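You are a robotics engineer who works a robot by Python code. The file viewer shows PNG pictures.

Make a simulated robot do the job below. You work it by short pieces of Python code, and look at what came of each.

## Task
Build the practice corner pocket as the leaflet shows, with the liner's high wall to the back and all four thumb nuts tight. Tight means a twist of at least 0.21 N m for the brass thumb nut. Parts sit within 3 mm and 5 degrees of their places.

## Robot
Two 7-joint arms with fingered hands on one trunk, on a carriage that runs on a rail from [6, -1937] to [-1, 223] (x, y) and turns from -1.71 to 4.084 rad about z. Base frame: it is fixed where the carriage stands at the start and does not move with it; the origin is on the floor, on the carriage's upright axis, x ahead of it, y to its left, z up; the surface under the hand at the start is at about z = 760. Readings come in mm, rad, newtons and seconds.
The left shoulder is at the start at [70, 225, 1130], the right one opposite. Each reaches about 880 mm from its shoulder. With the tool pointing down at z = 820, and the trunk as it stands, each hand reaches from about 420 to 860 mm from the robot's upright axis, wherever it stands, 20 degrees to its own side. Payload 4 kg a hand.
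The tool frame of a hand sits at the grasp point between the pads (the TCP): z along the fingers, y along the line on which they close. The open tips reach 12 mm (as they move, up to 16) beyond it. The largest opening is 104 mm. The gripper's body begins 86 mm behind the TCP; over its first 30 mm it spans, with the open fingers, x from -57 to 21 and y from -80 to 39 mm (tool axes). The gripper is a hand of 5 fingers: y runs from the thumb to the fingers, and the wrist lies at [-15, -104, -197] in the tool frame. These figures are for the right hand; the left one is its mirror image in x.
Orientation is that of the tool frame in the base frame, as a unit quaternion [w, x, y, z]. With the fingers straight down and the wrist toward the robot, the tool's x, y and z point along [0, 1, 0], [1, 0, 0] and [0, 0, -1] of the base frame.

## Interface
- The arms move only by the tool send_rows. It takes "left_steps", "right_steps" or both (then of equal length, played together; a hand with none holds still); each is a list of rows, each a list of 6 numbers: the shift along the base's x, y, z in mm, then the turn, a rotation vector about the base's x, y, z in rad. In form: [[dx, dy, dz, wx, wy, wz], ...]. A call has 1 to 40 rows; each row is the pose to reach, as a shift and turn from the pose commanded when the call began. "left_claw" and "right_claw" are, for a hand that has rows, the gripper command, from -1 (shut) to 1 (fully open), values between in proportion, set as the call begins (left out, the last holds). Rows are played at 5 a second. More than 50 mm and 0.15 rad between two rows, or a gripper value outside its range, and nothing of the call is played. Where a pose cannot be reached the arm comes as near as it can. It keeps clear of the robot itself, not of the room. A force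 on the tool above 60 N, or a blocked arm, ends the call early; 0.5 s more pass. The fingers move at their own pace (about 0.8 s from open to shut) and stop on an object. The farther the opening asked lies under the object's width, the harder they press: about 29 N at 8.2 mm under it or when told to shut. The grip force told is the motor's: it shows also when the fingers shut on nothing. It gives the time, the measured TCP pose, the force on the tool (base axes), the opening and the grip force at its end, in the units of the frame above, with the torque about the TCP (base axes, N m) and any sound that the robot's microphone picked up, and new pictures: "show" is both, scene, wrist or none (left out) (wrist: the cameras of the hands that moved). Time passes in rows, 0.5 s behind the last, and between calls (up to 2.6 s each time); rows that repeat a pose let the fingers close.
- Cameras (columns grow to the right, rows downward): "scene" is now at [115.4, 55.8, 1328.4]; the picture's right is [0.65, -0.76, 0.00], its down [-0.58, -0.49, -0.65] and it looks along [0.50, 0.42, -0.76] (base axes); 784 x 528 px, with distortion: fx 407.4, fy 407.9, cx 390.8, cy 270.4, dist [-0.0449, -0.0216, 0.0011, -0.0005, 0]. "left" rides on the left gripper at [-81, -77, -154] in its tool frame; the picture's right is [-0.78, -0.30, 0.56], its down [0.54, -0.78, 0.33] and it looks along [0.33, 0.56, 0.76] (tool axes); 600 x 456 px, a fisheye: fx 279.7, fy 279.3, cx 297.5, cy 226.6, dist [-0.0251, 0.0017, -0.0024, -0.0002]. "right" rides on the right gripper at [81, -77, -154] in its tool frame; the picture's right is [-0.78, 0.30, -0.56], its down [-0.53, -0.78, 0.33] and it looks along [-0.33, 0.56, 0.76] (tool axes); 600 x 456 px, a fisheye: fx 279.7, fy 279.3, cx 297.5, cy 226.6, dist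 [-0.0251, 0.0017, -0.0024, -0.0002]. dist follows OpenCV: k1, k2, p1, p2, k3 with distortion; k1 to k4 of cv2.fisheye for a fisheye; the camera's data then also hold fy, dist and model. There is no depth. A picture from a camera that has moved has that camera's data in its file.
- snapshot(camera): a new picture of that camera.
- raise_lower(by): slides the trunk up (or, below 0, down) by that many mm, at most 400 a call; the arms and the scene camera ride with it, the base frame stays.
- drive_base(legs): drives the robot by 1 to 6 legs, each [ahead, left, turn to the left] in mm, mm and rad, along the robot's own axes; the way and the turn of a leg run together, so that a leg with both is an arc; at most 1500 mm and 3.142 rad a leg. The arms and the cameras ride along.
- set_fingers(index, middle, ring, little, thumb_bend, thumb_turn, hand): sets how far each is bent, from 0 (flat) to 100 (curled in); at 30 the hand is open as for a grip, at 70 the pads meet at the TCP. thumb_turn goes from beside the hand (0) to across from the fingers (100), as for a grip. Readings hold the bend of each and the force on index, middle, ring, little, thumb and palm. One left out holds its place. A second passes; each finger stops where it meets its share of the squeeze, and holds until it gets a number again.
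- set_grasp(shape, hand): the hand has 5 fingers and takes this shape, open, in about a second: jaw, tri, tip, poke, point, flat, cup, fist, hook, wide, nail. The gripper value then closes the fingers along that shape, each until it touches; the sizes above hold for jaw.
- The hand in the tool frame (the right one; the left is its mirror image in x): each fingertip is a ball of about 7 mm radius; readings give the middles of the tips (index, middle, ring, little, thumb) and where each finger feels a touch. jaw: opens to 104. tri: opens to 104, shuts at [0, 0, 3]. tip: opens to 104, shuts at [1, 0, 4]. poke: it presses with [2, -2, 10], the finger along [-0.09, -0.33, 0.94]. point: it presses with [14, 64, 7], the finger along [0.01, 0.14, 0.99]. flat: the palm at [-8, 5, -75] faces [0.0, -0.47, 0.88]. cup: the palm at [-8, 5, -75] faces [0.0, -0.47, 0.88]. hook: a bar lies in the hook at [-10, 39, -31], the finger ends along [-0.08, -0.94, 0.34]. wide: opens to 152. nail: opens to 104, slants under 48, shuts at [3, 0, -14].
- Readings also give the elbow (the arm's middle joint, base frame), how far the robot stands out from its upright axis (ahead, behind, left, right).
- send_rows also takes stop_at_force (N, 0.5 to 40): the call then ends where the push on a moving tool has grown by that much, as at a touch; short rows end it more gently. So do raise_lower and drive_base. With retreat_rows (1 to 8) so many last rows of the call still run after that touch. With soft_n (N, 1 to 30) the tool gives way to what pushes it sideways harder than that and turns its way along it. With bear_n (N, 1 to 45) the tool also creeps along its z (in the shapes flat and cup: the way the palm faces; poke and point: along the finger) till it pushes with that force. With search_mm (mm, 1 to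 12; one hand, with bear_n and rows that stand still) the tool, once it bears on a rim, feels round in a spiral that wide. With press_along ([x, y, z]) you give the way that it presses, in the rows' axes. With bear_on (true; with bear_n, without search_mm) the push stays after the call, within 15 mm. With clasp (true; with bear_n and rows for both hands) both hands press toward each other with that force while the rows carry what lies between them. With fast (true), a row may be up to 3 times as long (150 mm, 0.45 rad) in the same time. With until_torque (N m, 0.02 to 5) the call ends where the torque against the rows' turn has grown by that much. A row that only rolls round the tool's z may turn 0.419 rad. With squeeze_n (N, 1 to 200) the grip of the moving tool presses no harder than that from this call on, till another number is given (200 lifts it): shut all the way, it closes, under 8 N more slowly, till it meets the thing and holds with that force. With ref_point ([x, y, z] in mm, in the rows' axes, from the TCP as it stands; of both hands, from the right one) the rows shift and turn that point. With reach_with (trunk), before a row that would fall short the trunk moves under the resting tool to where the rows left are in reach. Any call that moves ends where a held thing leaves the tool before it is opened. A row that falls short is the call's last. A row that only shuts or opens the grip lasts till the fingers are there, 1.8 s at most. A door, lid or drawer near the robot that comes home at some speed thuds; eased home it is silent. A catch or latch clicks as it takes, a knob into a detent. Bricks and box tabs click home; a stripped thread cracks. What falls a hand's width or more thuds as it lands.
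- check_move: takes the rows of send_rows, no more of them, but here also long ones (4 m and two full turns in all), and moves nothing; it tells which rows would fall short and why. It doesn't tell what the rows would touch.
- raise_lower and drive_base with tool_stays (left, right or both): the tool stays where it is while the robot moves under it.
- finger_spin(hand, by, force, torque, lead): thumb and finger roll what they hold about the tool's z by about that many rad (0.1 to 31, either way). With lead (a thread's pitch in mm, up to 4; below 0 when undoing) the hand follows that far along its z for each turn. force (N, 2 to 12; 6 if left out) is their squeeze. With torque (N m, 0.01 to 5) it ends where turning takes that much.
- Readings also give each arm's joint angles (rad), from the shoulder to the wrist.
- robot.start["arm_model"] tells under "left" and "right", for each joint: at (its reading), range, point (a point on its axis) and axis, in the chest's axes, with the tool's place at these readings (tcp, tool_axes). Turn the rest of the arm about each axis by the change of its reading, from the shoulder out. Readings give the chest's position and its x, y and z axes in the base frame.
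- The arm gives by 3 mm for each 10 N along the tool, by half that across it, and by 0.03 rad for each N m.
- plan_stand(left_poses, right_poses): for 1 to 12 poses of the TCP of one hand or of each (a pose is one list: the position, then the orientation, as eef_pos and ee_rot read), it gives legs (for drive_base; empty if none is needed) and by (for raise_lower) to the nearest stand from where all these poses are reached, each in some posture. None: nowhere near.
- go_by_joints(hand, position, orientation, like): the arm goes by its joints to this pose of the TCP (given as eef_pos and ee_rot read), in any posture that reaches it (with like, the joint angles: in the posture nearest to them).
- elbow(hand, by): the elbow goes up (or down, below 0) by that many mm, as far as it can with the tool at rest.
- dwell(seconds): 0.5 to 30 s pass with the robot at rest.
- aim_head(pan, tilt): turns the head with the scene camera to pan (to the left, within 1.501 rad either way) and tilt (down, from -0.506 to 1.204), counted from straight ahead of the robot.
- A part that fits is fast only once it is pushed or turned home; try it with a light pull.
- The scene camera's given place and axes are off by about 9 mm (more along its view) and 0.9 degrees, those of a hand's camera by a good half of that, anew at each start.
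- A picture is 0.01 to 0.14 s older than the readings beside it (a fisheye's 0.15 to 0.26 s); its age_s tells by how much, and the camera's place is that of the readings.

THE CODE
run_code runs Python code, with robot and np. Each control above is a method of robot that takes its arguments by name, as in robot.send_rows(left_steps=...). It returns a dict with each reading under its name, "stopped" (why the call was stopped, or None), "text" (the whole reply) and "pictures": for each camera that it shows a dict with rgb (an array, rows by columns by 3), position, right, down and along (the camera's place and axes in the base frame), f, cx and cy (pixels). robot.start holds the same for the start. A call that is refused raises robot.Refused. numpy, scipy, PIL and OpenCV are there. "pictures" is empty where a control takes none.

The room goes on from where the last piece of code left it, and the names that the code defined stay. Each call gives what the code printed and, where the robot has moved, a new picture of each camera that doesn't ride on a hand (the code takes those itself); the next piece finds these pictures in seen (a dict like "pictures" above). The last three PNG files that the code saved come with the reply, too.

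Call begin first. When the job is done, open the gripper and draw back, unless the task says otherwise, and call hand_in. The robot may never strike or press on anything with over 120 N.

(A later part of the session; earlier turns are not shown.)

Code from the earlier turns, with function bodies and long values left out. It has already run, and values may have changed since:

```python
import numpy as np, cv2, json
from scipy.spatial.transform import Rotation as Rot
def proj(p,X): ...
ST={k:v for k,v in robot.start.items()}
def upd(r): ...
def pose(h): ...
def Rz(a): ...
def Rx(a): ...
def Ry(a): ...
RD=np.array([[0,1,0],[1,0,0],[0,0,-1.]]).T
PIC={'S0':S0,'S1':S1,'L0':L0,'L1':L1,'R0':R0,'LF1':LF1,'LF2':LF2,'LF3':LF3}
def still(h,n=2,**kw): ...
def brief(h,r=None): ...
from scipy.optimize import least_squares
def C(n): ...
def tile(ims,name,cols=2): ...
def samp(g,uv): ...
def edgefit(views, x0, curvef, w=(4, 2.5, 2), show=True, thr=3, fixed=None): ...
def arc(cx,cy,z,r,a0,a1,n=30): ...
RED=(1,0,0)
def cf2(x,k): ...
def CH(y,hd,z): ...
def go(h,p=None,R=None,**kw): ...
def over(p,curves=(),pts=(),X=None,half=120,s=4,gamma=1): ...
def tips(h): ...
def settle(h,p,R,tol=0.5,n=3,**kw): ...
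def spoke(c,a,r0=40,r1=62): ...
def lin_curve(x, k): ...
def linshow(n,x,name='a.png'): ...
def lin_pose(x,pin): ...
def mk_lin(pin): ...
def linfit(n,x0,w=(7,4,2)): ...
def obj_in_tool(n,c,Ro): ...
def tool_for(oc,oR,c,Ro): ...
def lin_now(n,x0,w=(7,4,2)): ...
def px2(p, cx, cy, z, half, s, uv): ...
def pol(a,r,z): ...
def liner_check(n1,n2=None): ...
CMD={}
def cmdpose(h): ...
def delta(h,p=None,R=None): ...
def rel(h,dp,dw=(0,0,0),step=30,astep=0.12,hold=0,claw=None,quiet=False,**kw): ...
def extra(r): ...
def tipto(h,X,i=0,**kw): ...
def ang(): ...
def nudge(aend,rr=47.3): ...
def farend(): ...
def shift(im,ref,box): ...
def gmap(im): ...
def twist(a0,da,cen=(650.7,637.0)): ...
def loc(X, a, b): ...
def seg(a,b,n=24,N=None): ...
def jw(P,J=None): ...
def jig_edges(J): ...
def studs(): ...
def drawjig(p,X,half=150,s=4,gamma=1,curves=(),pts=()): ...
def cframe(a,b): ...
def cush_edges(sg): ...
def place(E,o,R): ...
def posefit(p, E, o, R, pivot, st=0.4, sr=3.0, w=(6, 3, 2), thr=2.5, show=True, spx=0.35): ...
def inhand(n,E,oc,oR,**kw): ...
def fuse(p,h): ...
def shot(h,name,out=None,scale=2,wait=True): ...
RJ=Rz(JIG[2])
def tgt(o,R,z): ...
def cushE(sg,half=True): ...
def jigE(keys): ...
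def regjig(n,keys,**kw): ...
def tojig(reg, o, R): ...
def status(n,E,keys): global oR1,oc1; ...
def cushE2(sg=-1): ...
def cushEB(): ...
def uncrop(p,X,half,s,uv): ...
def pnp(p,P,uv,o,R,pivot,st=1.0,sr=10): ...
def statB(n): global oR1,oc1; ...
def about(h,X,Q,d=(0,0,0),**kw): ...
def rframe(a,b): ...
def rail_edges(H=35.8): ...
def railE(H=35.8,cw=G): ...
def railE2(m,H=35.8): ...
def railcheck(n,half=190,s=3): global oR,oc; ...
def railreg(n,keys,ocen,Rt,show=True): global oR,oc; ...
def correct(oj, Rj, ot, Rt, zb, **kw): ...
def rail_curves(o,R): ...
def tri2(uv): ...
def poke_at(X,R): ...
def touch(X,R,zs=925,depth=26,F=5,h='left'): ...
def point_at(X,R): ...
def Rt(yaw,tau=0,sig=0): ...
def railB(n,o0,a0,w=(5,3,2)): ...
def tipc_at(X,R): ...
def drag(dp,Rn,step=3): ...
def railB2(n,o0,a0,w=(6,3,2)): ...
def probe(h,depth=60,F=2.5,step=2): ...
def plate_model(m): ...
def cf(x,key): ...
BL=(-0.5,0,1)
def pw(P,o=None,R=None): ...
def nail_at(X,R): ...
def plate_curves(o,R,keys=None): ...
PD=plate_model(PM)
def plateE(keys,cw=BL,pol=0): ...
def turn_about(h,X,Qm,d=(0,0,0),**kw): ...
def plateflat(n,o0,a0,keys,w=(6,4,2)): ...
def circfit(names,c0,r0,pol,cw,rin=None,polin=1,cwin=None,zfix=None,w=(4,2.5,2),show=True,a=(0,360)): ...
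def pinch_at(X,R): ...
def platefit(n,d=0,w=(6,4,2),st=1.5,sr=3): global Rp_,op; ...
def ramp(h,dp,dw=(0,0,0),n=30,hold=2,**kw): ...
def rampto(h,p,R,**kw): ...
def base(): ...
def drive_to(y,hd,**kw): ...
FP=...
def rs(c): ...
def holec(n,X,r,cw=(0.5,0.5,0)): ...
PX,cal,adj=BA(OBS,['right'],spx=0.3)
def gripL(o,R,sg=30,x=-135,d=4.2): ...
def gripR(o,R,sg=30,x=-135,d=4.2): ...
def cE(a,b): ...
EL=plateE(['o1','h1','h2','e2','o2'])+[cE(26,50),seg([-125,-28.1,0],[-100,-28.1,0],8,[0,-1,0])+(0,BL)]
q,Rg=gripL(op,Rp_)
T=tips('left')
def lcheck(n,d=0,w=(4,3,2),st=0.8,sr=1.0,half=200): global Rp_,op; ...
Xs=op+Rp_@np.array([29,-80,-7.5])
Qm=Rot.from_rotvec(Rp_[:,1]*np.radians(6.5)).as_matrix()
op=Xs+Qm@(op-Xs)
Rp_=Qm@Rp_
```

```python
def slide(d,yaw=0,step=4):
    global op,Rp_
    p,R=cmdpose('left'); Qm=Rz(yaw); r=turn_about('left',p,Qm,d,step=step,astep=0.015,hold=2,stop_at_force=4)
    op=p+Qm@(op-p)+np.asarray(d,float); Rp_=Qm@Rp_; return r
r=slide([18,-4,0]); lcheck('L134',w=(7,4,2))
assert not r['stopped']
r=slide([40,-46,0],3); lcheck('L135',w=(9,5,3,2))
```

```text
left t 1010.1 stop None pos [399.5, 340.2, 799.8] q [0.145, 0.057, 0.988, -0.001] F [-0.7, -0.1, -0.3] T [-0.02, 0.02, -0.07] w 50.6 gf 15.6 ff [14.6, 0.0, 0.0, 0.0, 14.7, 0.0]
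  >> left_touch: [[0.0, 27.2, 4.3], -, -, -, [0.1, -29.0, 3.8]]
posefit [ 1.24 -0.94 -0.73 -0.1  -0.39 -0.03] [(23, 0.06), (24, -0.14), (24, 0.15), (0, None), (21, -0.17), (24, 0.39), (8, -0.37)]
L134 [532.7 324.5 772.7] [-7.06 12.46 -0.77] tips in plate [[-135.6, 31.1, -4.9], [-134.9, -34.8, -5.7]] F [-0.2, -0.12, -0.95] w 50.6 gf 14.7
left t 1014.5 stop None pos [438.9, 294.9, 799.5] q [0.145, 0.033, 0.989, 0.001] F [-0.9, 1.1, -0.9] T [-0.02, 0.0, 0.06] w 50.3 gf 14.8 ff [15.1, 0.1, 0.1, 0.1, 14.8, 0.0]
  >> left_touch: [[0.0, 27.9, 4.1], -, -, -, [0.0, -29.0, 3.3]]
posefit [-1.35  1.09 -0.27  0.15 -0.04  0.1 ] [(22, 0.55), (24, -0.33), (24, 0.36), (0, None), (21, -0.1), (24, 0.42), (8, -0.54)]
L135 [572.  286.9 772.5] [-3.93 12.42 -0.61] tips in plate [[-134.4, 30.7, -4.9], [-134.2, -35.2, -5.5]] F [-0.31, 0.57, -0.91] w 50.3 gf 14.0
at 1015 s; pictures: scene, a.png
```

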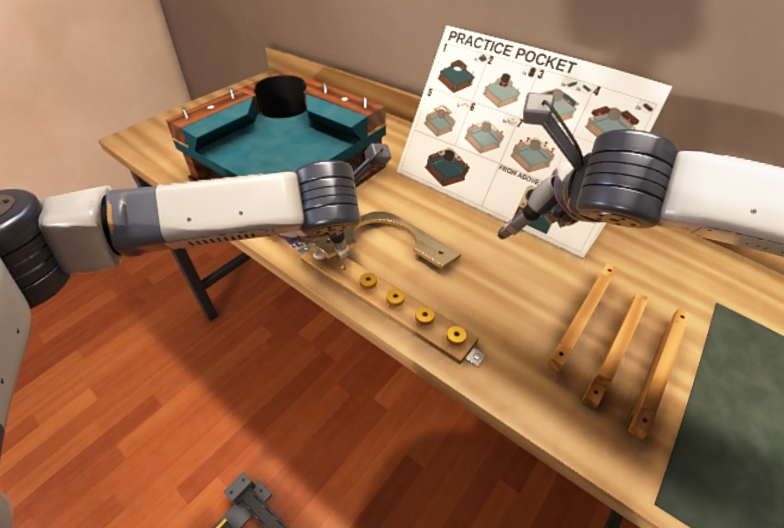

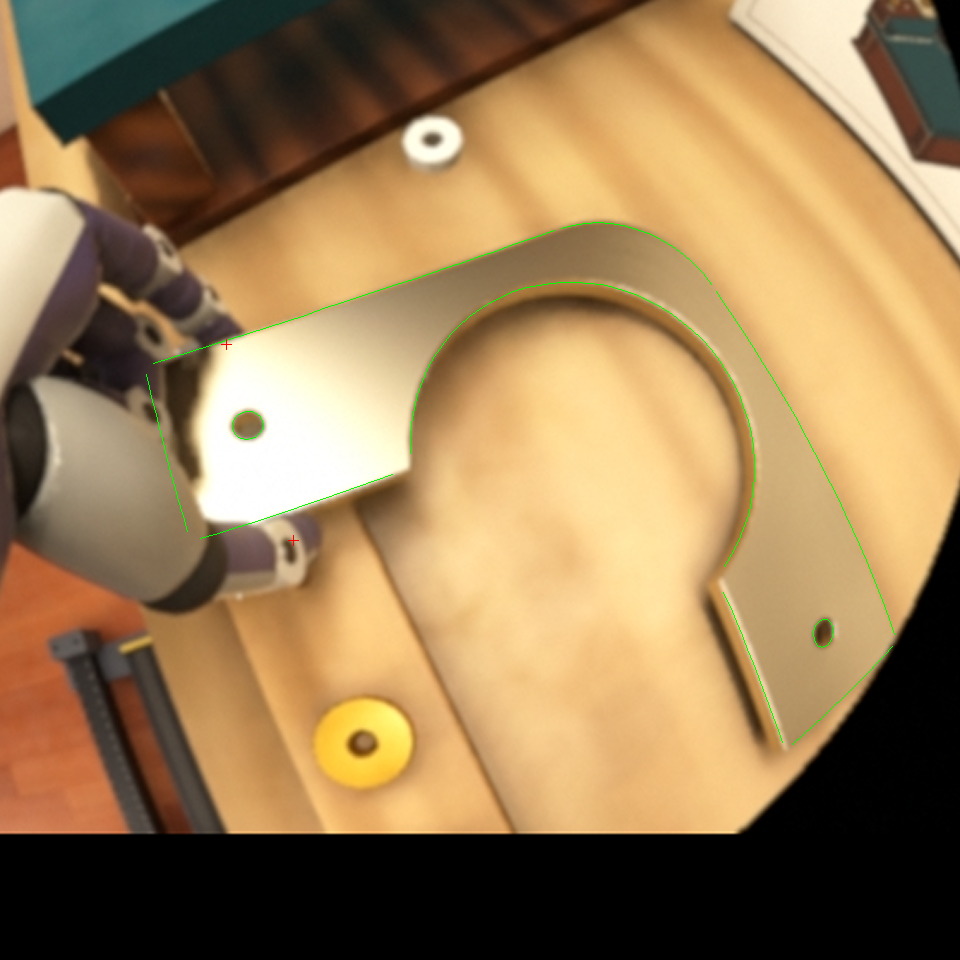

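```python
r=slide([55,-4,0],5); lcheck('L136',w=(9,5,3,2))
assert not r['stopped']
def lowest(R):
    P=np.vstack([v[0] for v in PD.values()])+[0,0,-7.5]; return (P@R.T)[:,2].min()
def plate_to_table(Rn,n=16,zt=759.8):
    # move left hand so the plate takes orientation Rn while its lowest edge stays on the table; pinch xy kept
    global op,Rp_
    p0,R0=cmdpose('left'); rv=Rot.from_matrix(Rn@Rp_.T).as_rotvec(); rows=[]; z0=(op[2]+lowest(Rp_))
    for t in np.arange(1,n+1)/n:
        Qm=Rot.from_rotvec(rv*t).as_matrix(); o=p0+Qm@(op-p0); dz=z0-(o[2]+lowest(Qm@Rp_)); rows.append([0,0,float(dz)]+list(map(float,rv*t)))
    r=upd(robot.send_rows(left_steps=rows+[rows[-1]]*3)); brief('left',r); CMD['left']=(p0+[0,0,dz],Qm@R0)
    op=o+[0,0,dz]; Rp_=Qm@Rp_
plate_to_table(Rz(1.1)@Ry(5.5)@Rx(-0.6)); lcheck('L137',w=(7,4,2))
plate_to_table(Rz(1.1)@Ry(5.0)@Rx(-5.0),n=14); lcheck('L138',w=(7,4,2))
print([(op+Rp_@np.array(v)).round(1).tolist() for v in ([29,-136,-7.5],[-28,-136,-7.5],[17,17,-7.5])])
```

```text
left t 1018.5 stop None pos [494.1, 290.5, 800.0] q [0.145, -0.011, 0.989, 0.006] F [-0.6, 0.1, -0.9] T [-0.04, 0.04, -0.05] w 50.7 gf 14.9 ff [15.0, 0.1, 0.0, 0.0, 15.1, 0.0]
  >> left_touch: [[0.6, 27.8, 3.8], -, -, -, [-0.4, -28.7, 4.1]]
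posefit [ 0.51 -0.61 -0.15 -0.31 -0.1  -1.27] [(23, 0.22), (24, -0.2), (24, 0.16), (0, None), (21, -0.06), (24, 0.28), (8, -0.6)]
L136 [627.8 290.8 772.6] [-0.27 12.33 -0.92] tips in plate [[-135.6, 30.9, -4.7], [-133.7, -35.0, -5.1]] F [-0.44, -0.52, -1.37] w 50.7 gf 15.2
left t 1023.1 stop None pos [494.6, 291.1, 780.6] q [0.202, -0.024, 0.979, 0.011] F [0.7, 0.1, -1.2] T [0.01, -0.01, -0.02] w 50.1 gf 15.3 ff [14.8, 0.0, 0.1, 0.0, 15.0, 0.1]
  >> left_touch: [[0.2, 27.8, 3.7], -, -, -, [0.4, -29.4, 2.9]]
posefit [ 0.74  0.47 -0.15 -0.3   0.26  0.91] [(23, 0.26), (24, -0.13), (24, 0.21), (0, None), (21, 0.05), (24, 0.49), (8, -0.49)]
L137 [630.7 296.6 768.6] [ 1.98  5.76 -0.9 ] tips in plate [[-135.6, 31.4, -4.1], [-134.5, -34.5, -5.0]] F [-0.14, -0.25, -1.29] w 50.1 gf 14.7
left t 1027.2 stop None pos [494.4, 290.1, 779.7] q [0.21, -0.027, 0.977, -0.025] F [0.8, -0.2, -0.8] T [0.13, -0.01, 0.06] w 50.2 gf 15.2 ff [14.8, 0.0, 0.0, 0.0, 14.5, 0.0]
  >> left_touch: [[0.4, 26.9, 4.3], -, -, -, [-0.1, -29.0, 4.1]]
posefit [-1.31 -0.22  0.    1.11  0.36  0.79] [(23, 0.2), (24, -0.03), (23, 0.32), (0, None), (22, -0.03), (24, 0.49), (8, -0.91)]
L138 [629.5 296.5 768. ] [ 1.99  5.33 -3.87] tips in plate [[-134.1, 30.4, -4.1], [-134.1, -35.5, -3.7]] F [-0.39, 0.16, -1.41] w 50.2 gf 14.8
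[[663.2, 161.4, 767.0], [606.5, 159.4, 772.2], [645.0, 313.5, 757.8]]
at 1028 s; pictures: scene, a.png
```

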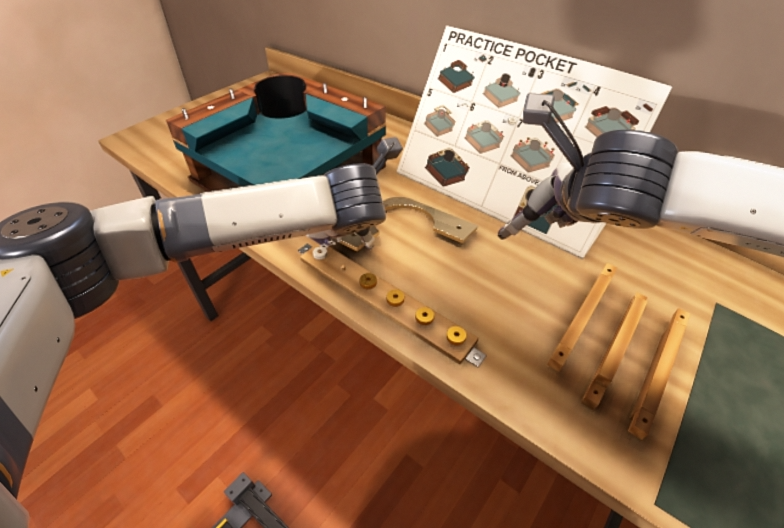

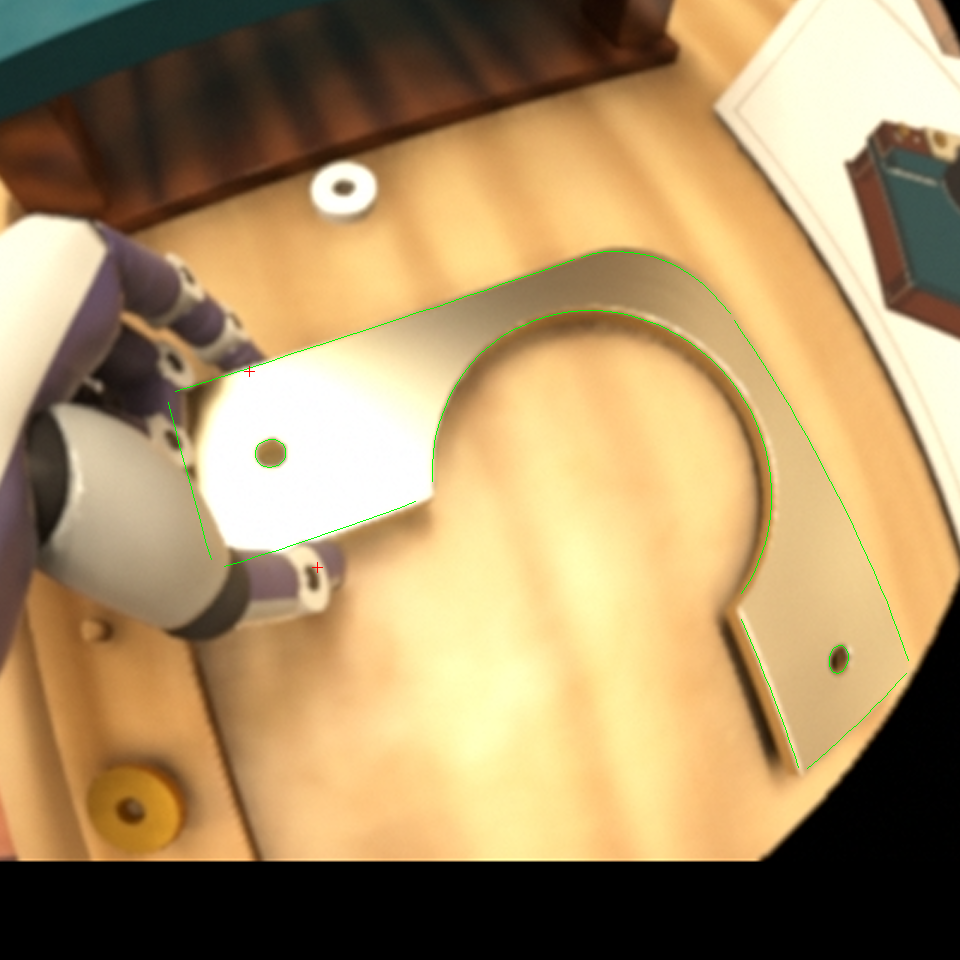

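```python
q,Rg=gripR(op,Rp_); print(q)
go('right',q+[0,-50,70],Rg,step=20,claw=0.4)
go('right',q+[0,-12,28],Rg,step=10,hold=2)
shot('right','R8','b.png'); shot('left','L139')
print(np.linalg.norm(PIC['R8']['position']-PIC['L139']['position']))
ERt=plateE(['o2','h1','h2','o1'])+[cE(0,24),seg([-28.1,-125,0],[-28.1,-100,0],8,[-1,0,0])+(0,BL)]
o2,R2_=posefit(C('R8'),ERt,op,Rp_,q,st=1.5,sr=1.5,w=(5,3,2)); print(o2.round(1),Rot.from_matrix(R2_).as_euler('ZYX',degrees=True).round(2))
for k,v in (('h1',[-136,0,0]),('h2',[0,-136,0])):
    X=o2+R2_@np.array(v,float); print(k,X.round(1),tri2({n:holec(n,X,4.4,RED)[0] for n in ('R8','L139')}))
over(C('R8'),plate_curves(o2,R2_),X=op+[-30,-80,0],half=200,s=2.6).save('a.png')
```

```text
[635.397 159.839 775.814]
right t 1029.6 stop None pos [636.0, 108.6, 844.3] q [-0.188, 0.682, 0.695, 0.131] F [-0.5, -0.6, 0.1] T [-0.05, 0.04, -0.01] w 75.9 gf 0.1 ff [0.1, 0.0, 0.0, 0.0, 0.0, 0.0]
  >> left_touch: [[-0.6, 28.3, 3.5], -, -, -, [0.2, -28.8, 3.5]]
  elbow [524.5, -308.0, 1075.4] q [1.676, 0.62, -1.803, 1.602, -2.149, 1.04, -1.211] chest [1.3, -170.8, 1050.1]
right t 1031.2 stop None pos [635.1, 146.1, 802.4] q [-0.188, 0.682, 0.695, 0.131] F [-0.5, 0.8, 0.1] T [-0.01, 0.03, 0.02] w 75.9 gf 0.0 ff [0.1, 0.0, 0.0, 0.0, 0.0, 0.0]
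  >> left_touch: [[0.1, 28.1, 3.8], -, -, -, [-0.3, -29.3, 2.9]]
  elbow [520.5, -269.3, 1050.9] q [1.593, 0.501, -1.815, 1.468, -2.204, 0.995, -1.175] chest [1.3, -170.6, 1050.1]
103.65786083999947
posefit [ 1.51 -1.55 -2.23  0.96  0.97 -0.07] [(23, 0.42), (23, -0.15), (24, -0.39), (23, 0.17), (24, 0.63), (8, -0.34)]
[631.  295.1 768.1] [ 2.02  6.26 -2.87]
h1 [495.9 290.3 783. ] (array([494.143, 292.43 , 779.986]), {'R8': array([0.08, 0.39]), 'L139': array([ 0.27, -0.38])})
h2 [636.6 159.3 774.9] (array([637.116, 159.753, 772.28 ]), {'R8': array([0.14, 0.52]), 'L139': array([ 0.28, -0.5 ])})
at 1032 s; pictures: scene, b.png, a.png
```

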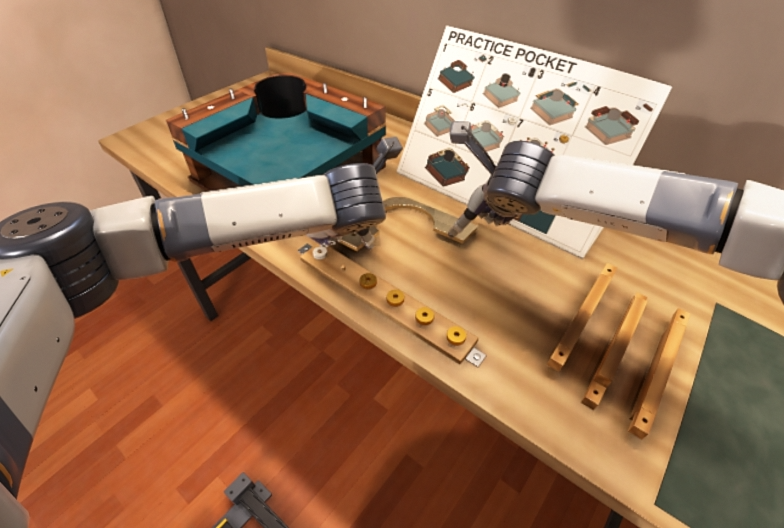

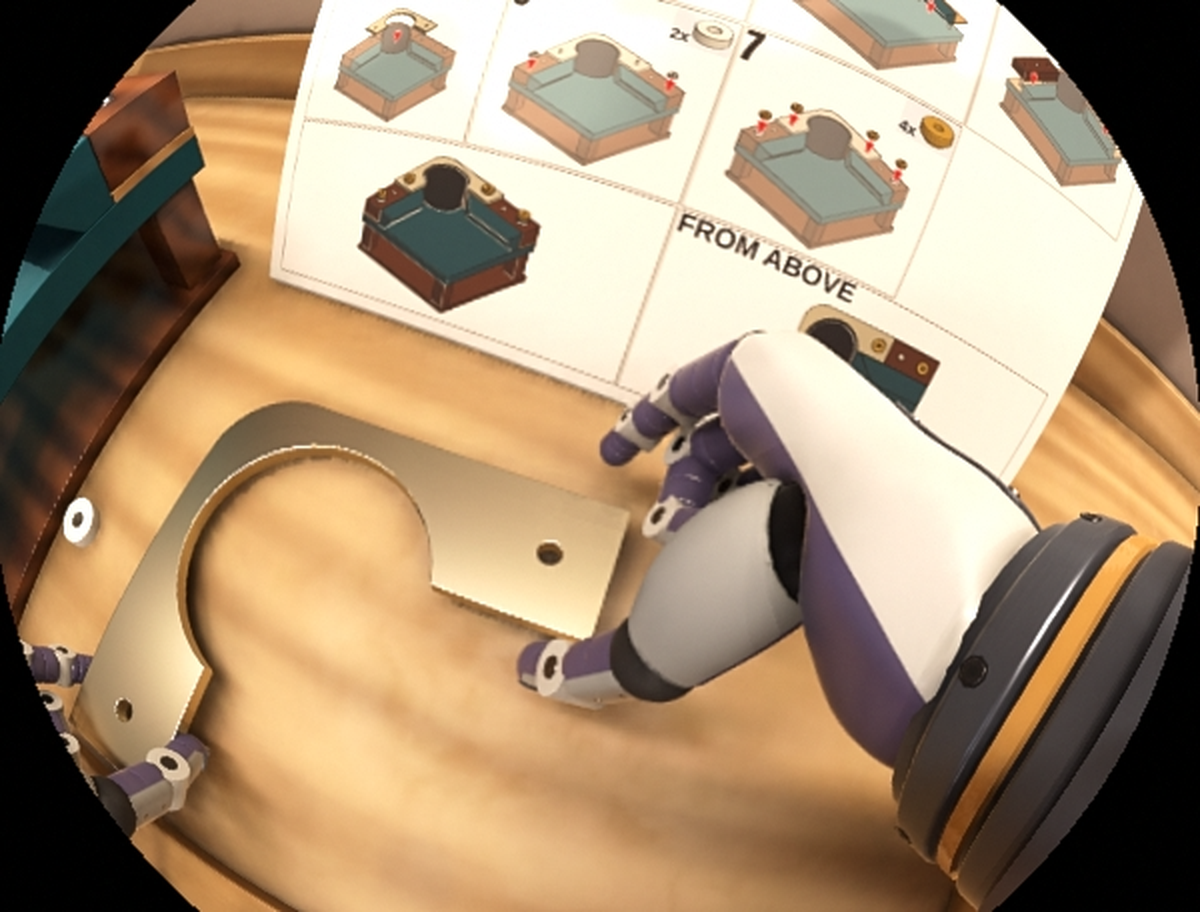

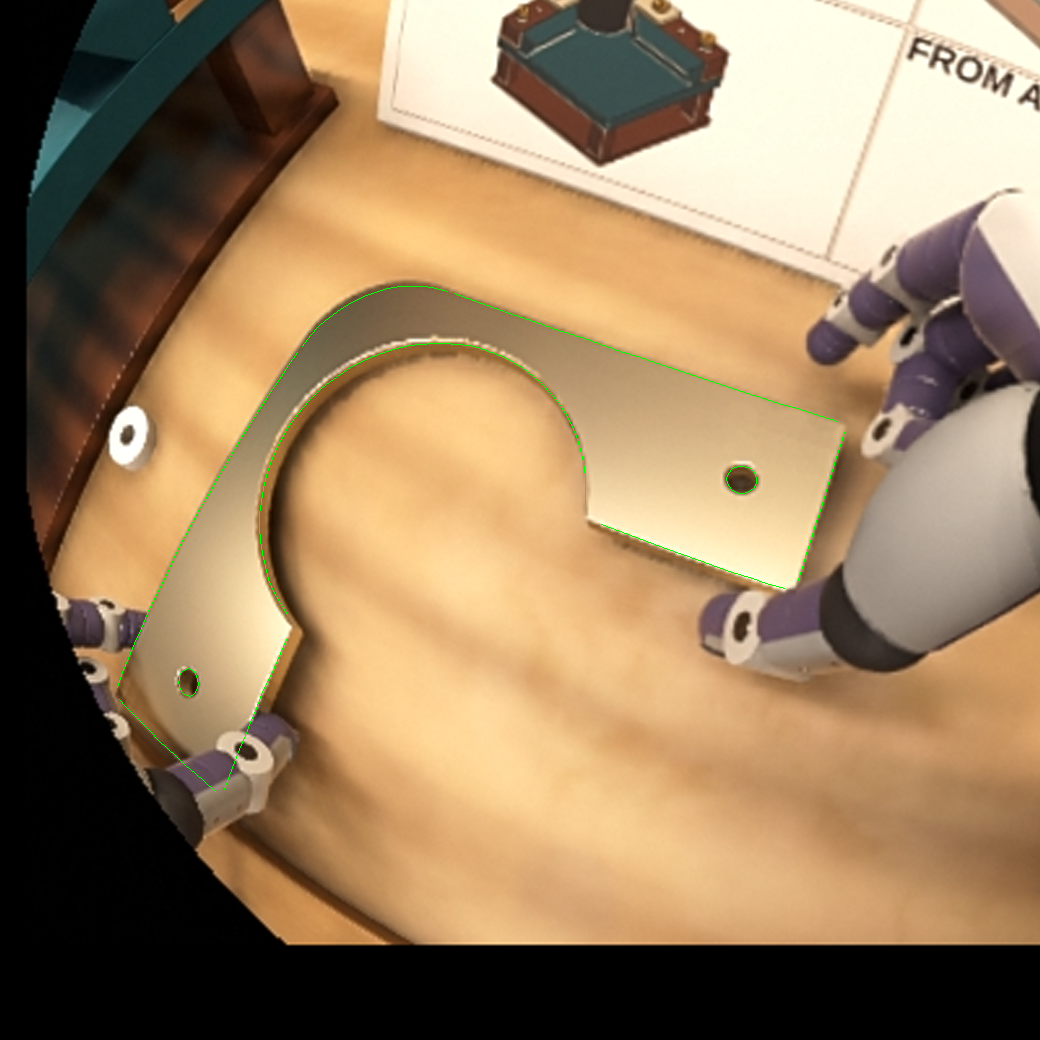

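```python
def edge_meas(p,E,o1,R1,ww,thr=2.5):
    rgb=np.asarray(p['rgb']).astype(np.float32); M=[]
    for P,N,pl,cw in E:
        g=rgb@np.asarray(cw,np.float32); W=P@R1.T+o1; uv=proj(p,W); tg=np.gradient(uv,axis=0); n=np.stack([tg[:,1],-tg[:,0]],1); n/=np.linalg.norm(n,axis=1)[:,None]
        n*=np.sign(((proj(p,W+N@R1.T)-uv)*n).sum(1))[:,None]; t=np.arange(-ww,ww+.01,.125)
        I=samp(g,uv[:,None]+n[:,None]*(t[None,:,None]+.5))-samp(g,uv[:,None]+n[:,None]*(t[None,:,None]-.5)); I=I*pl if pl else np.abs(I)
        k=I.argmax(1); ok=(I.max(1)>thr)&(k>0)&(k<len(t)-1)&(np.hypot(uv[:,0]-297.5,uv[:,1]-226.6)<288)&(uv[:,1]>4)&(uv[:,1]<rgb.shape[0]-5)
        M.append((P,uv+n*t[k][:,None],n,ok))
    return M
def posefit2(views,o,R,pivot,st=2,sr=2,w=(5,3,2),extra=None,sc=0.5):
    # views: [(name,E)], each camera gets a small translation adjustment
    x=np.zeros(6+3*len(views))
    def T(x):
        Q_=Rot.from_rotvec(np.radians(x[3:6])).as_matrix(); return pivot+x[:3]+Q_@(o-pivot),Q_@R
    cams=[C(n) for n,E_ in views]
    for ww in w:
        o1,R1=T(x); Ms=[edge_meas(c_,E_,o1-x[6+3*i:9+3*i],R1,ww) for i,(c_,(n,E_)) in enumerate(zip(cams,views))]
        def rs(x):
            o1,R1=T(x); return [((proj(c_,P@R1.T+o1-x[6+3*i:9+3*i])-e)*n).sum(1)[ok] for i,(c_,M) in enumerate(zip(cams,Ms)) for P,e,n,ok in M]
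        def res(x): return np.concatenate([r*0.8 for r in rs(x)]+[x[:3]/st,x[3:6]/sr,x[6:]/sc]+([np.atleast_1d(extra(*T(x)))] if extra else []))
        x=least_squares(res,x,loss='soft_l1',f_scale=1.0).x
    print('fit2',x.round(1),[round(float(np.median(r)),1) if len(r) else None for r in rs(x)])
    return T(x)
op,Rp_=o2,R2_
plate_to_table(Rp_@Rx(-3.0),n=10)
shot('right','R9'); shot('left','L140')
ontable=lambda o,R:(o[2]+lowest(R)-760.3)/0.4
op,Rp_=posefit2([('L140',EL),('R9',ERt)],op,Rp_,op+[-50,-50,0],extra=ontable); print(op.round(1),Rot.from_matrix(Rp_).as_euler('ZYX',degrees=True).round(2))
print([(op+Rp_@np.array(v)).round(1).tolist() for v in ([29,-136,-7.5],[-28,-136,-7.5],[17,17,-7.5])],((tips('left')[[0,4]]-op)@Rp_).round(1))
tile([over(C('L140'),plate_curves(op,Rp_),X=op+[-60,-50,0],half=190,s=2),over(C('R9'),plate_curves(op,Rp_),X=op+[-50,-60,0],half=190,s=2)],'a.png',2)
```

```text
left t 1035.1 stop None pos [494.4, 291.0, 779.8] q [0.21, -0.034, 0.976, -0.05] F [-1.1, -0.1, -1.5] T [0.17, 0.0, -0.02] w 50.6 gf 14.9 ff [14.9, 0.1, 0.1, 0.0, 14.6, 0.1]
  >> left_touch: [[0.1, 27.6, 4.4], -, -, -, [-1.1, -29.5, 2.4]]
fit2 [-0.2  0.6  0.5 -0.1 -0.6 -0.5  0.1 -0.2  0.5 -0.1  0.1  0.3] [0.7, -0.1, 0.2, None, -0.0, 0.7, -0.4, 1.0, 0.0, -0.3, 0.2, 0.7, -0.1]
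[631.2 295.4 769.6] [ 1.47  5.68 -6.03]
[[664.3, 160.1, 773.5], [607.6, 158.7, 779.1], [646.8, 311.9, 758.7]] [[-135.8   31.3   -7. ]
 [-135.3  -34.6   -5.6]]
at 1036 s; pictures: scene, a.png
```

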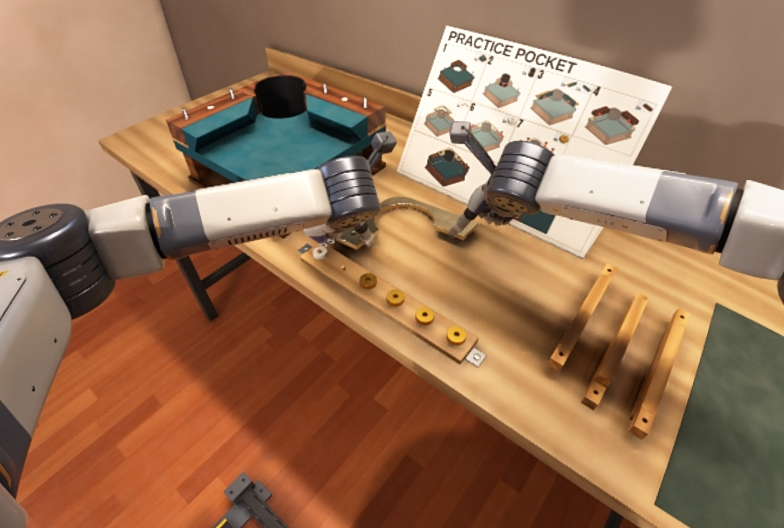

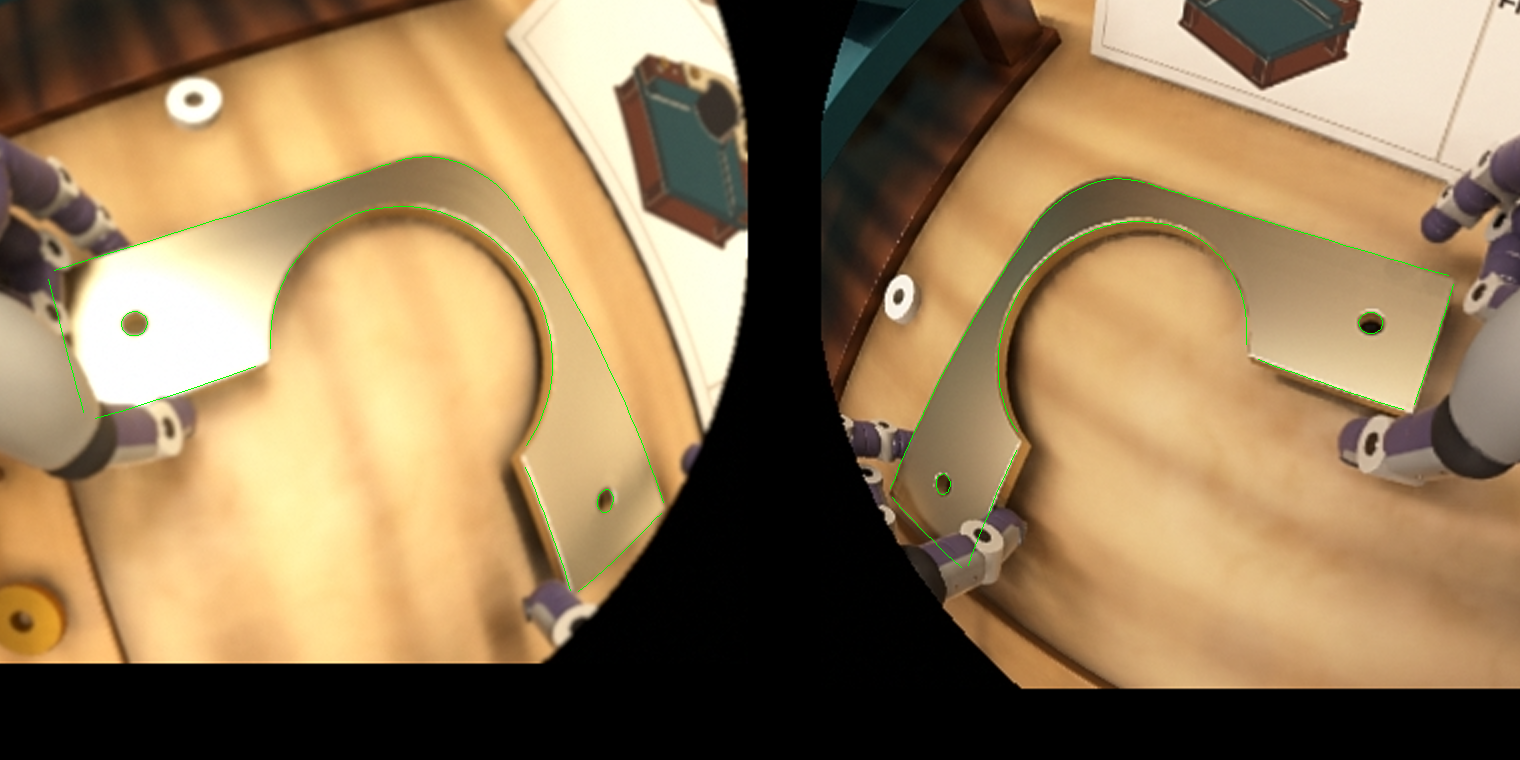

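```python
q,Rg=gripR(op,Rp_,x=-132,d=4.3); print(q)
r=go('right',q,Rg,step=3,hold=3,stop_at_force=2); print(((tips('right')[[0,4]]-op)@Rp_).round(1))
shot('right','R10'); shot('left','L141')
ERt=plateE(['o2','h1','h2','o1'])+[cE(0,24),seg([-28.1,-118,0],[-28.1,-100,0],8,[-1,0,0])+(0,BL)]
EL2=plateE(['o1','h1','h2'])+[cE(26,50),seg([-125,-28.1,0],[-100,-28.1,0],8,[0,-1,0])+(0,BL),seg([29.2,-110,0],[29.2,-20,0],16,[1,0,0])+(0,BL)]
op,Rp_=posefit2([('L141',EL2),('R10',ERt)],op,Rp_,op+[-50,-50,0],extra=ontable); print(op.round(1),Rot.from_matrix(Rp_).as_euler('ZYX',degrees=True).round(2))
TR_=tips('right')[[0,4]]; print(((TR_-op)@Rp_).round(1),((tips('left')[[0,4]]-op)@Rp_).round(1))
low=[PD['i2'][0]@Rp_.T+op,(PD['i2'][0]-[0,0,7.5])@Rp_.T+op]
tile([over(C('L141'),low,pts=TR_,X=op+Rp_@np.array([-20,-125,0]),half=50,s=7.5),over(C('R10'),plate_curves(op,Rp_),pts=TR_,X=op+Rp_@np.array([0,-125,0]),half=100,s=3.75)],'a.png',2)
```

```text
[636.374 162.037 782.137]
right t 1038.9 stop None pos [636.8, 162.2, 781.3] q [-0.178, 0.689, 0.693, 0.116] F [0.4, 0.7, -0.3] T [0.01, 0.03, 0.01] w 75.9 gf 0.1 ff [0.1, 0.0, 0.0, 0.0, 0.0, 0.0]
  >> left_touch: [[0.4, 27.6, 4.0], -, -, -, [0.6, -28.7, 3.1]]
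  elbow [516.6, -242.5, 1042.7] q [1.564, 0.424, -1.824, 1.37, -2.187, 1.0, -1.201] chest [1.4, -170.6, 1050.1]
[[  44.7 -131.1   -5.4]
 [ -42.8 -132.2   -5.5]]
fit2 [-0.   0.1 -0.2  0.1  0.2  0.1  0.  -0.1  0.5 -0.   0.1  0.3] [0.6, -0.1, 0.1, 0.4, -0.4, 0.2, 0.8, -0.1, -0.3, 0.0, 0.6, -0.1]
[631.2 295.6 769.3] [ 1.56  5.84 -5.87]
[[  44.7 -131.6   -4.5]
 [ -42.8 -132.5   -4.8]] [[-135.6   31.3   -7.3]
 [-135.3  -34.6   -5.7]]
at 1040 s; pictures: scene, a.png
```

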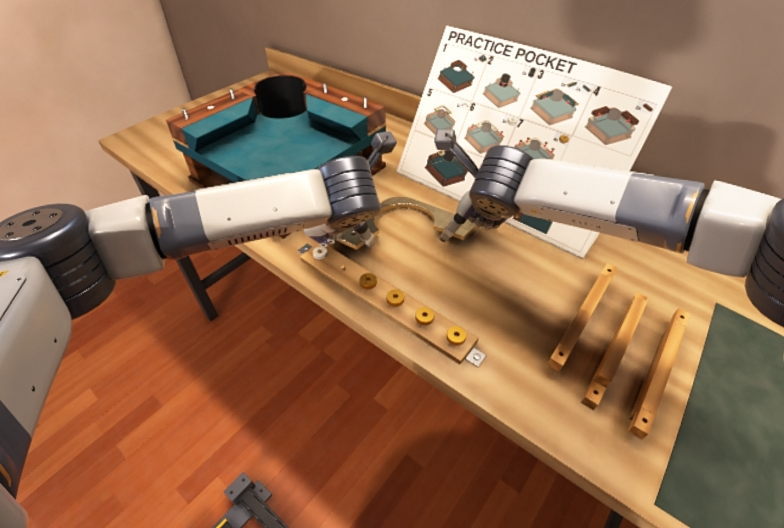

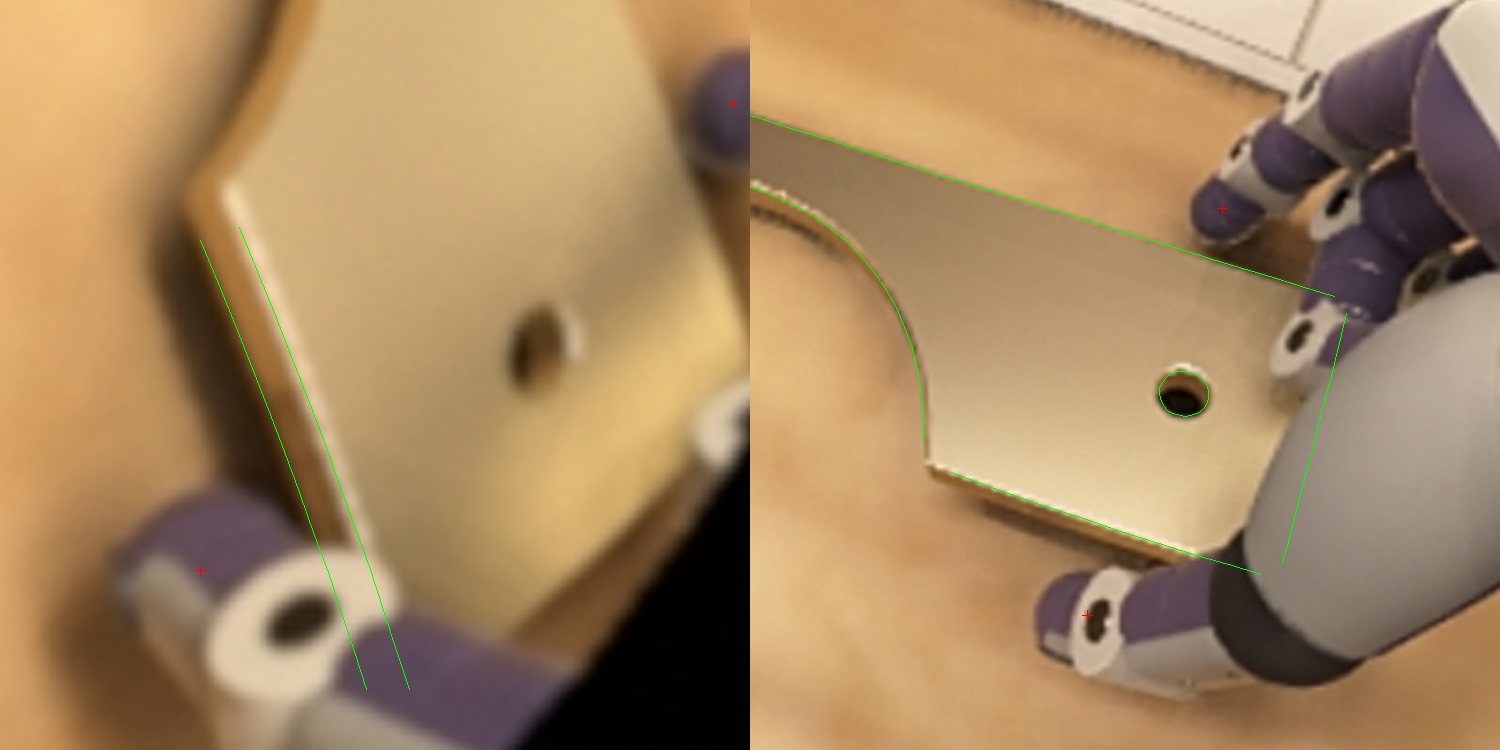

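```python
rel('right',[-0.7,0,-0.7],step=1,hold=1,quiet=True)
still('right',7,right_claw=-0.5,squeeze_n=15); brief('right'); brief('left')
def both(d=(0,0,0),Qm=None,X=None,n=10,hold=3,smooth=True,dL=(0,0,0),dR=(0,0,0),**kw):
    global op,Rp_
    Qm=np.eye(3) if Qm is None else Qm; X=op+Rp_@np.array([-68,-68,0.]) if X is None else X
    rv=Rot.from_matrix(Qm).as_rotvec(); d=np.asarray(d,float); s=np.arange(1,n+1)/n
    if smooth: s=(1-np.cos(np.pi*s))/2
    a={}; fin={}
    for h,dd in (('left',dL),('right',dR)):
        p0,R0=cmdpose(h); rows=[list(map(float,np.r_[X+Rot.from_rotvec(rv*t).as_matrix()@(p0-X)+(d+np.asarray(dd,float))*t-p0,rv*t])) for t in s]
        a[h+'_steps']=rows+[rows[-1]]*hold; fin[h]=(p0+np.array(rows[-1][:3]),Qm@R0)
    ck=robot.check_move(**a)
    if ck['text'].count('every row is in reach')<1 or 'short' in ck['text']: raise Exception(ck['text'])
    r=upd(robot.send_rows(**a,**kw))
    for h in fin: CMD[h]=pose(h) if r['stopped'] else fin[h]
    if not r['stopped']: op=X+Qm@(op-X)+d; Rp_=Qm@Rp_
    print('t',ST['time'],r['stopped'],'FL',ST['left_mean force'],'FR',ST['right_mean force'],'w',ST['left_grip_width'],ST['right_grip_width'],'gf',ST['left_gripper_force'],ST['right_gripper_force'])
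    return r
def pcheck(i,w=(5,3,2),extra=None,out='a.png'):
    global op,Rp_
    nl,nr='L%d'%i,'R%d'%i; shot('left',nl); shot('right',nr,wait=False)
    op,Rp_=posefit2([(nl,EL2),(nr,ERt)],op,Rp_,op+[-50,-50,0],w=w,extra=extra); print(op.round(1),Rot.from_matrix(Rp_).as_euler('ZYX',degrees=True).round(2),'L',((tips('left')[[0,4]]-op)@Rp_).round(1).tolist(),'R',((tips('right')[[0,4]]-op)@Rp_).round(1).tolist())
    tile([over(C(nl),plate_curves(op,Rp_),X=op+[-70,-50,0],half=190,s=2),over(C(nr),plate_curves(op,Rp_),X=op+[-50,-70,0],half=190,s=2)],out,2)
both([0,0,2],RJ@Rp_.T,n=14)
pcheck(142)
```

```text
right t 1042.9 stop None pos [636.8, 162.1, 781.4] q [-0.178, 0.689, 0.693, 0.116] F [-0.6, -0.2, -0.1] T [0.04, 0.03, 0.01] w 51.2 gf 15.4 ff [14.1, 0.1, 0.0, 0.1, 14.4, 0.1]
  >> left_touch: [[-0.8, 27.6, 4.3], -, -, -, [-0.3, -29.3, 3.1]] | right_touch: [[1.0, 28.7, 3.5], -, -, -, [-0.1, -28.9, 2.5]]
left t 1042.9 stop None pos [494.5, 290.8, 779.8] q [0.211, -0.035, 0.976, -0.05] F [0.4, -0.7, -0.1] T [0.13, 0.05, 0.03] w 50.6 gf 15.4 ff [14.7, 0.1, 0.0, 0.1, 14.9, 0.0]
  >> left_touch: [[-0.8, 27.6, 4.3], -, -, -, [-0.3, -29.3, 3.1]] | right_touch: [[1.0, 28.7, 3.5], -, -, -, [-0.1, -28.9, 2.5]]
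t 1046.4 None FL [-0.36, 0.27, -1.82] FR [0.25, -0.28, 0.13] w 50.3 51.0 gf 15.4 15.1
fit2 [ 0.5 -0.2 -2.6 -1.6  1.2  0.2  0.1 -0.1 -0.1 -0.1  0.1  0.2] [0.4, -0.0, 0.2, 0.5, -0.0, -0.7, 1.0, -0.2, -0.3, 0.4, 0.5, 0.0]
[633.  295.4 780.2] [ 1.29  1.19 -1.54] L [[-135.8, 31.7, -5.9], [-135.5, -34.2, -5.8]] R [[32.4, -130.8, -3.9], [-32.7, -130.2, -4.6]]
at 1047 s; pictures: scene, a.png
```

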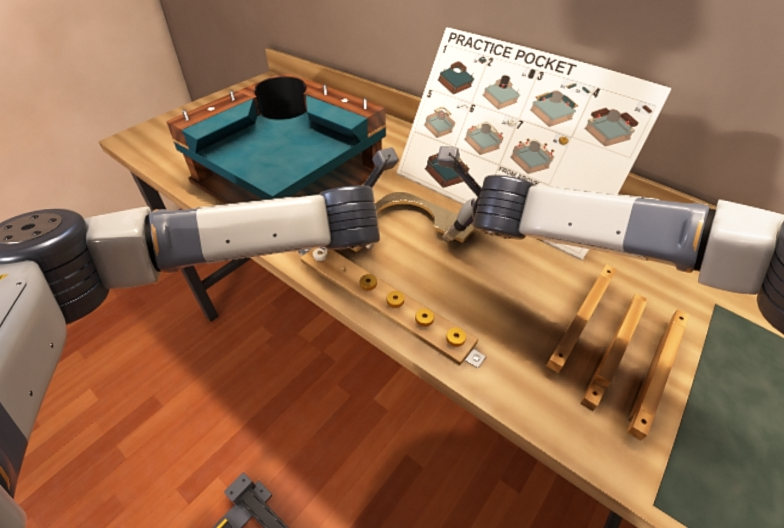

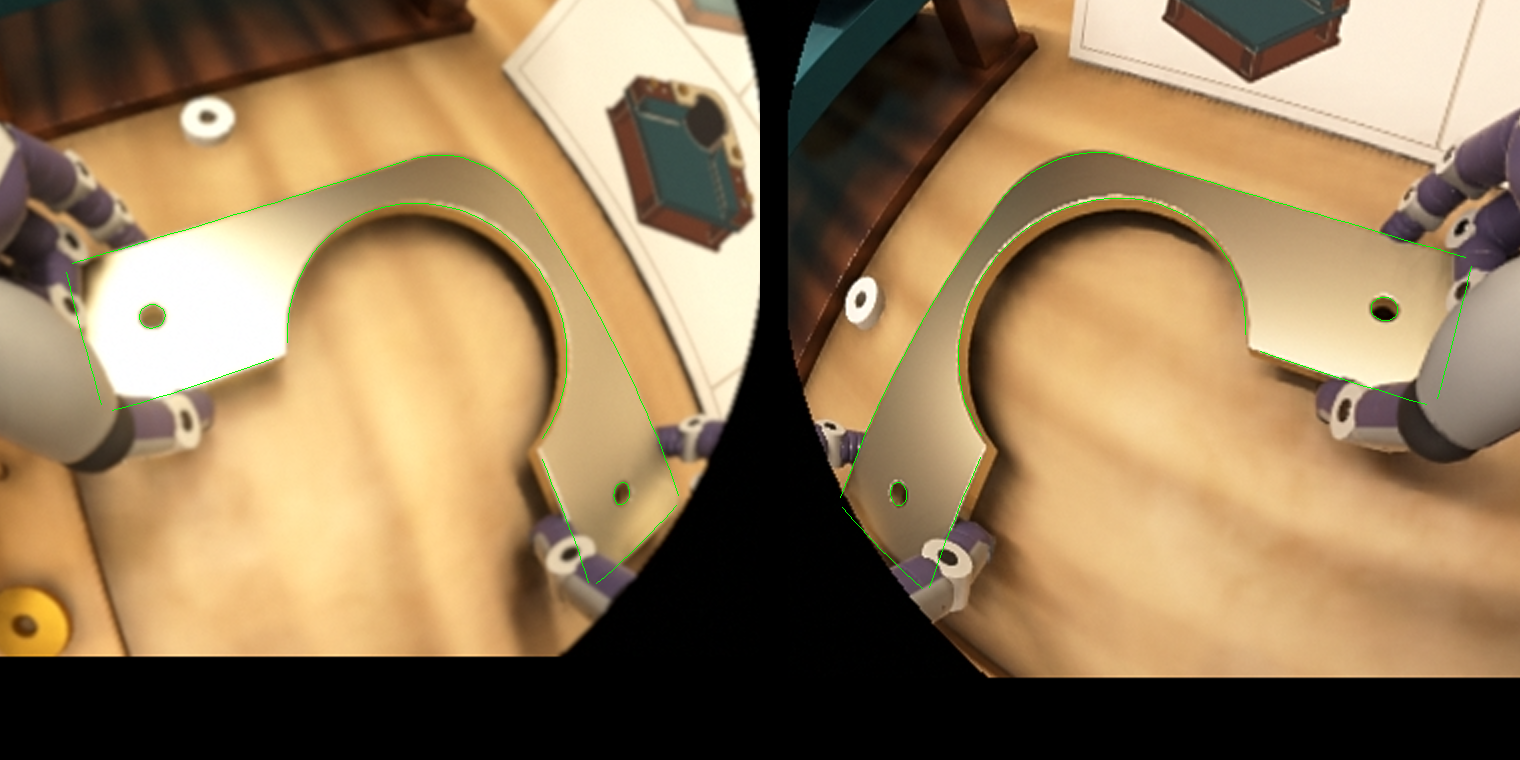

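```python
both(dR=[0,0,2.5],n=4)
both([0,0,15],n=5); both([10,-10,-12],n=5); both([-10,10,0],n=4)
pcheck(143)
```

```text
t 1048.5 None FL [-0.81, 0.18, -1.39] FR [0.7, -0.32, -1.11] w 50.3 51.0 gf 14.9 15.0
t 1050.2 None FL [-0.33, 0.36, -1.55] FR [0.59, -0.11, -1.38] w 50.2 51.0 gf 15.1 14.8
t 1052.3 None FL [-0.43, 0.46, -1.76] FR [0.34, -0.38, -1.14] w 49.9 50.9 gf 14.5 15.0
t 1053.7 None FL [0.39, -0.15, -1.64] FR [-0.79, 0.41, -1.45] w 49.3 50.9 gf 15.8 14.8
fit2 [ 0.1  0.6  1.7 -0.6 -0.4 -0.1 -0.  -0.4 -0.6  0.   0.4  0.4] [0.3, -0.1, 0.3, 0.5, -0.2, -0.3, 0.7, -0.0, -0.4, 0.3, 0.4, -0.1]
[633.2 295.9 784.6] [ 1.18  0.78 -2.19] L [[-133.0, 33.5, -3.9], [-133.8, -34.2, -5.3]] R [[32.1, -131.4, -4.2], [-33.0, -131.4, -5.3]]
at 1054 s; pictures: scene, a.png
```

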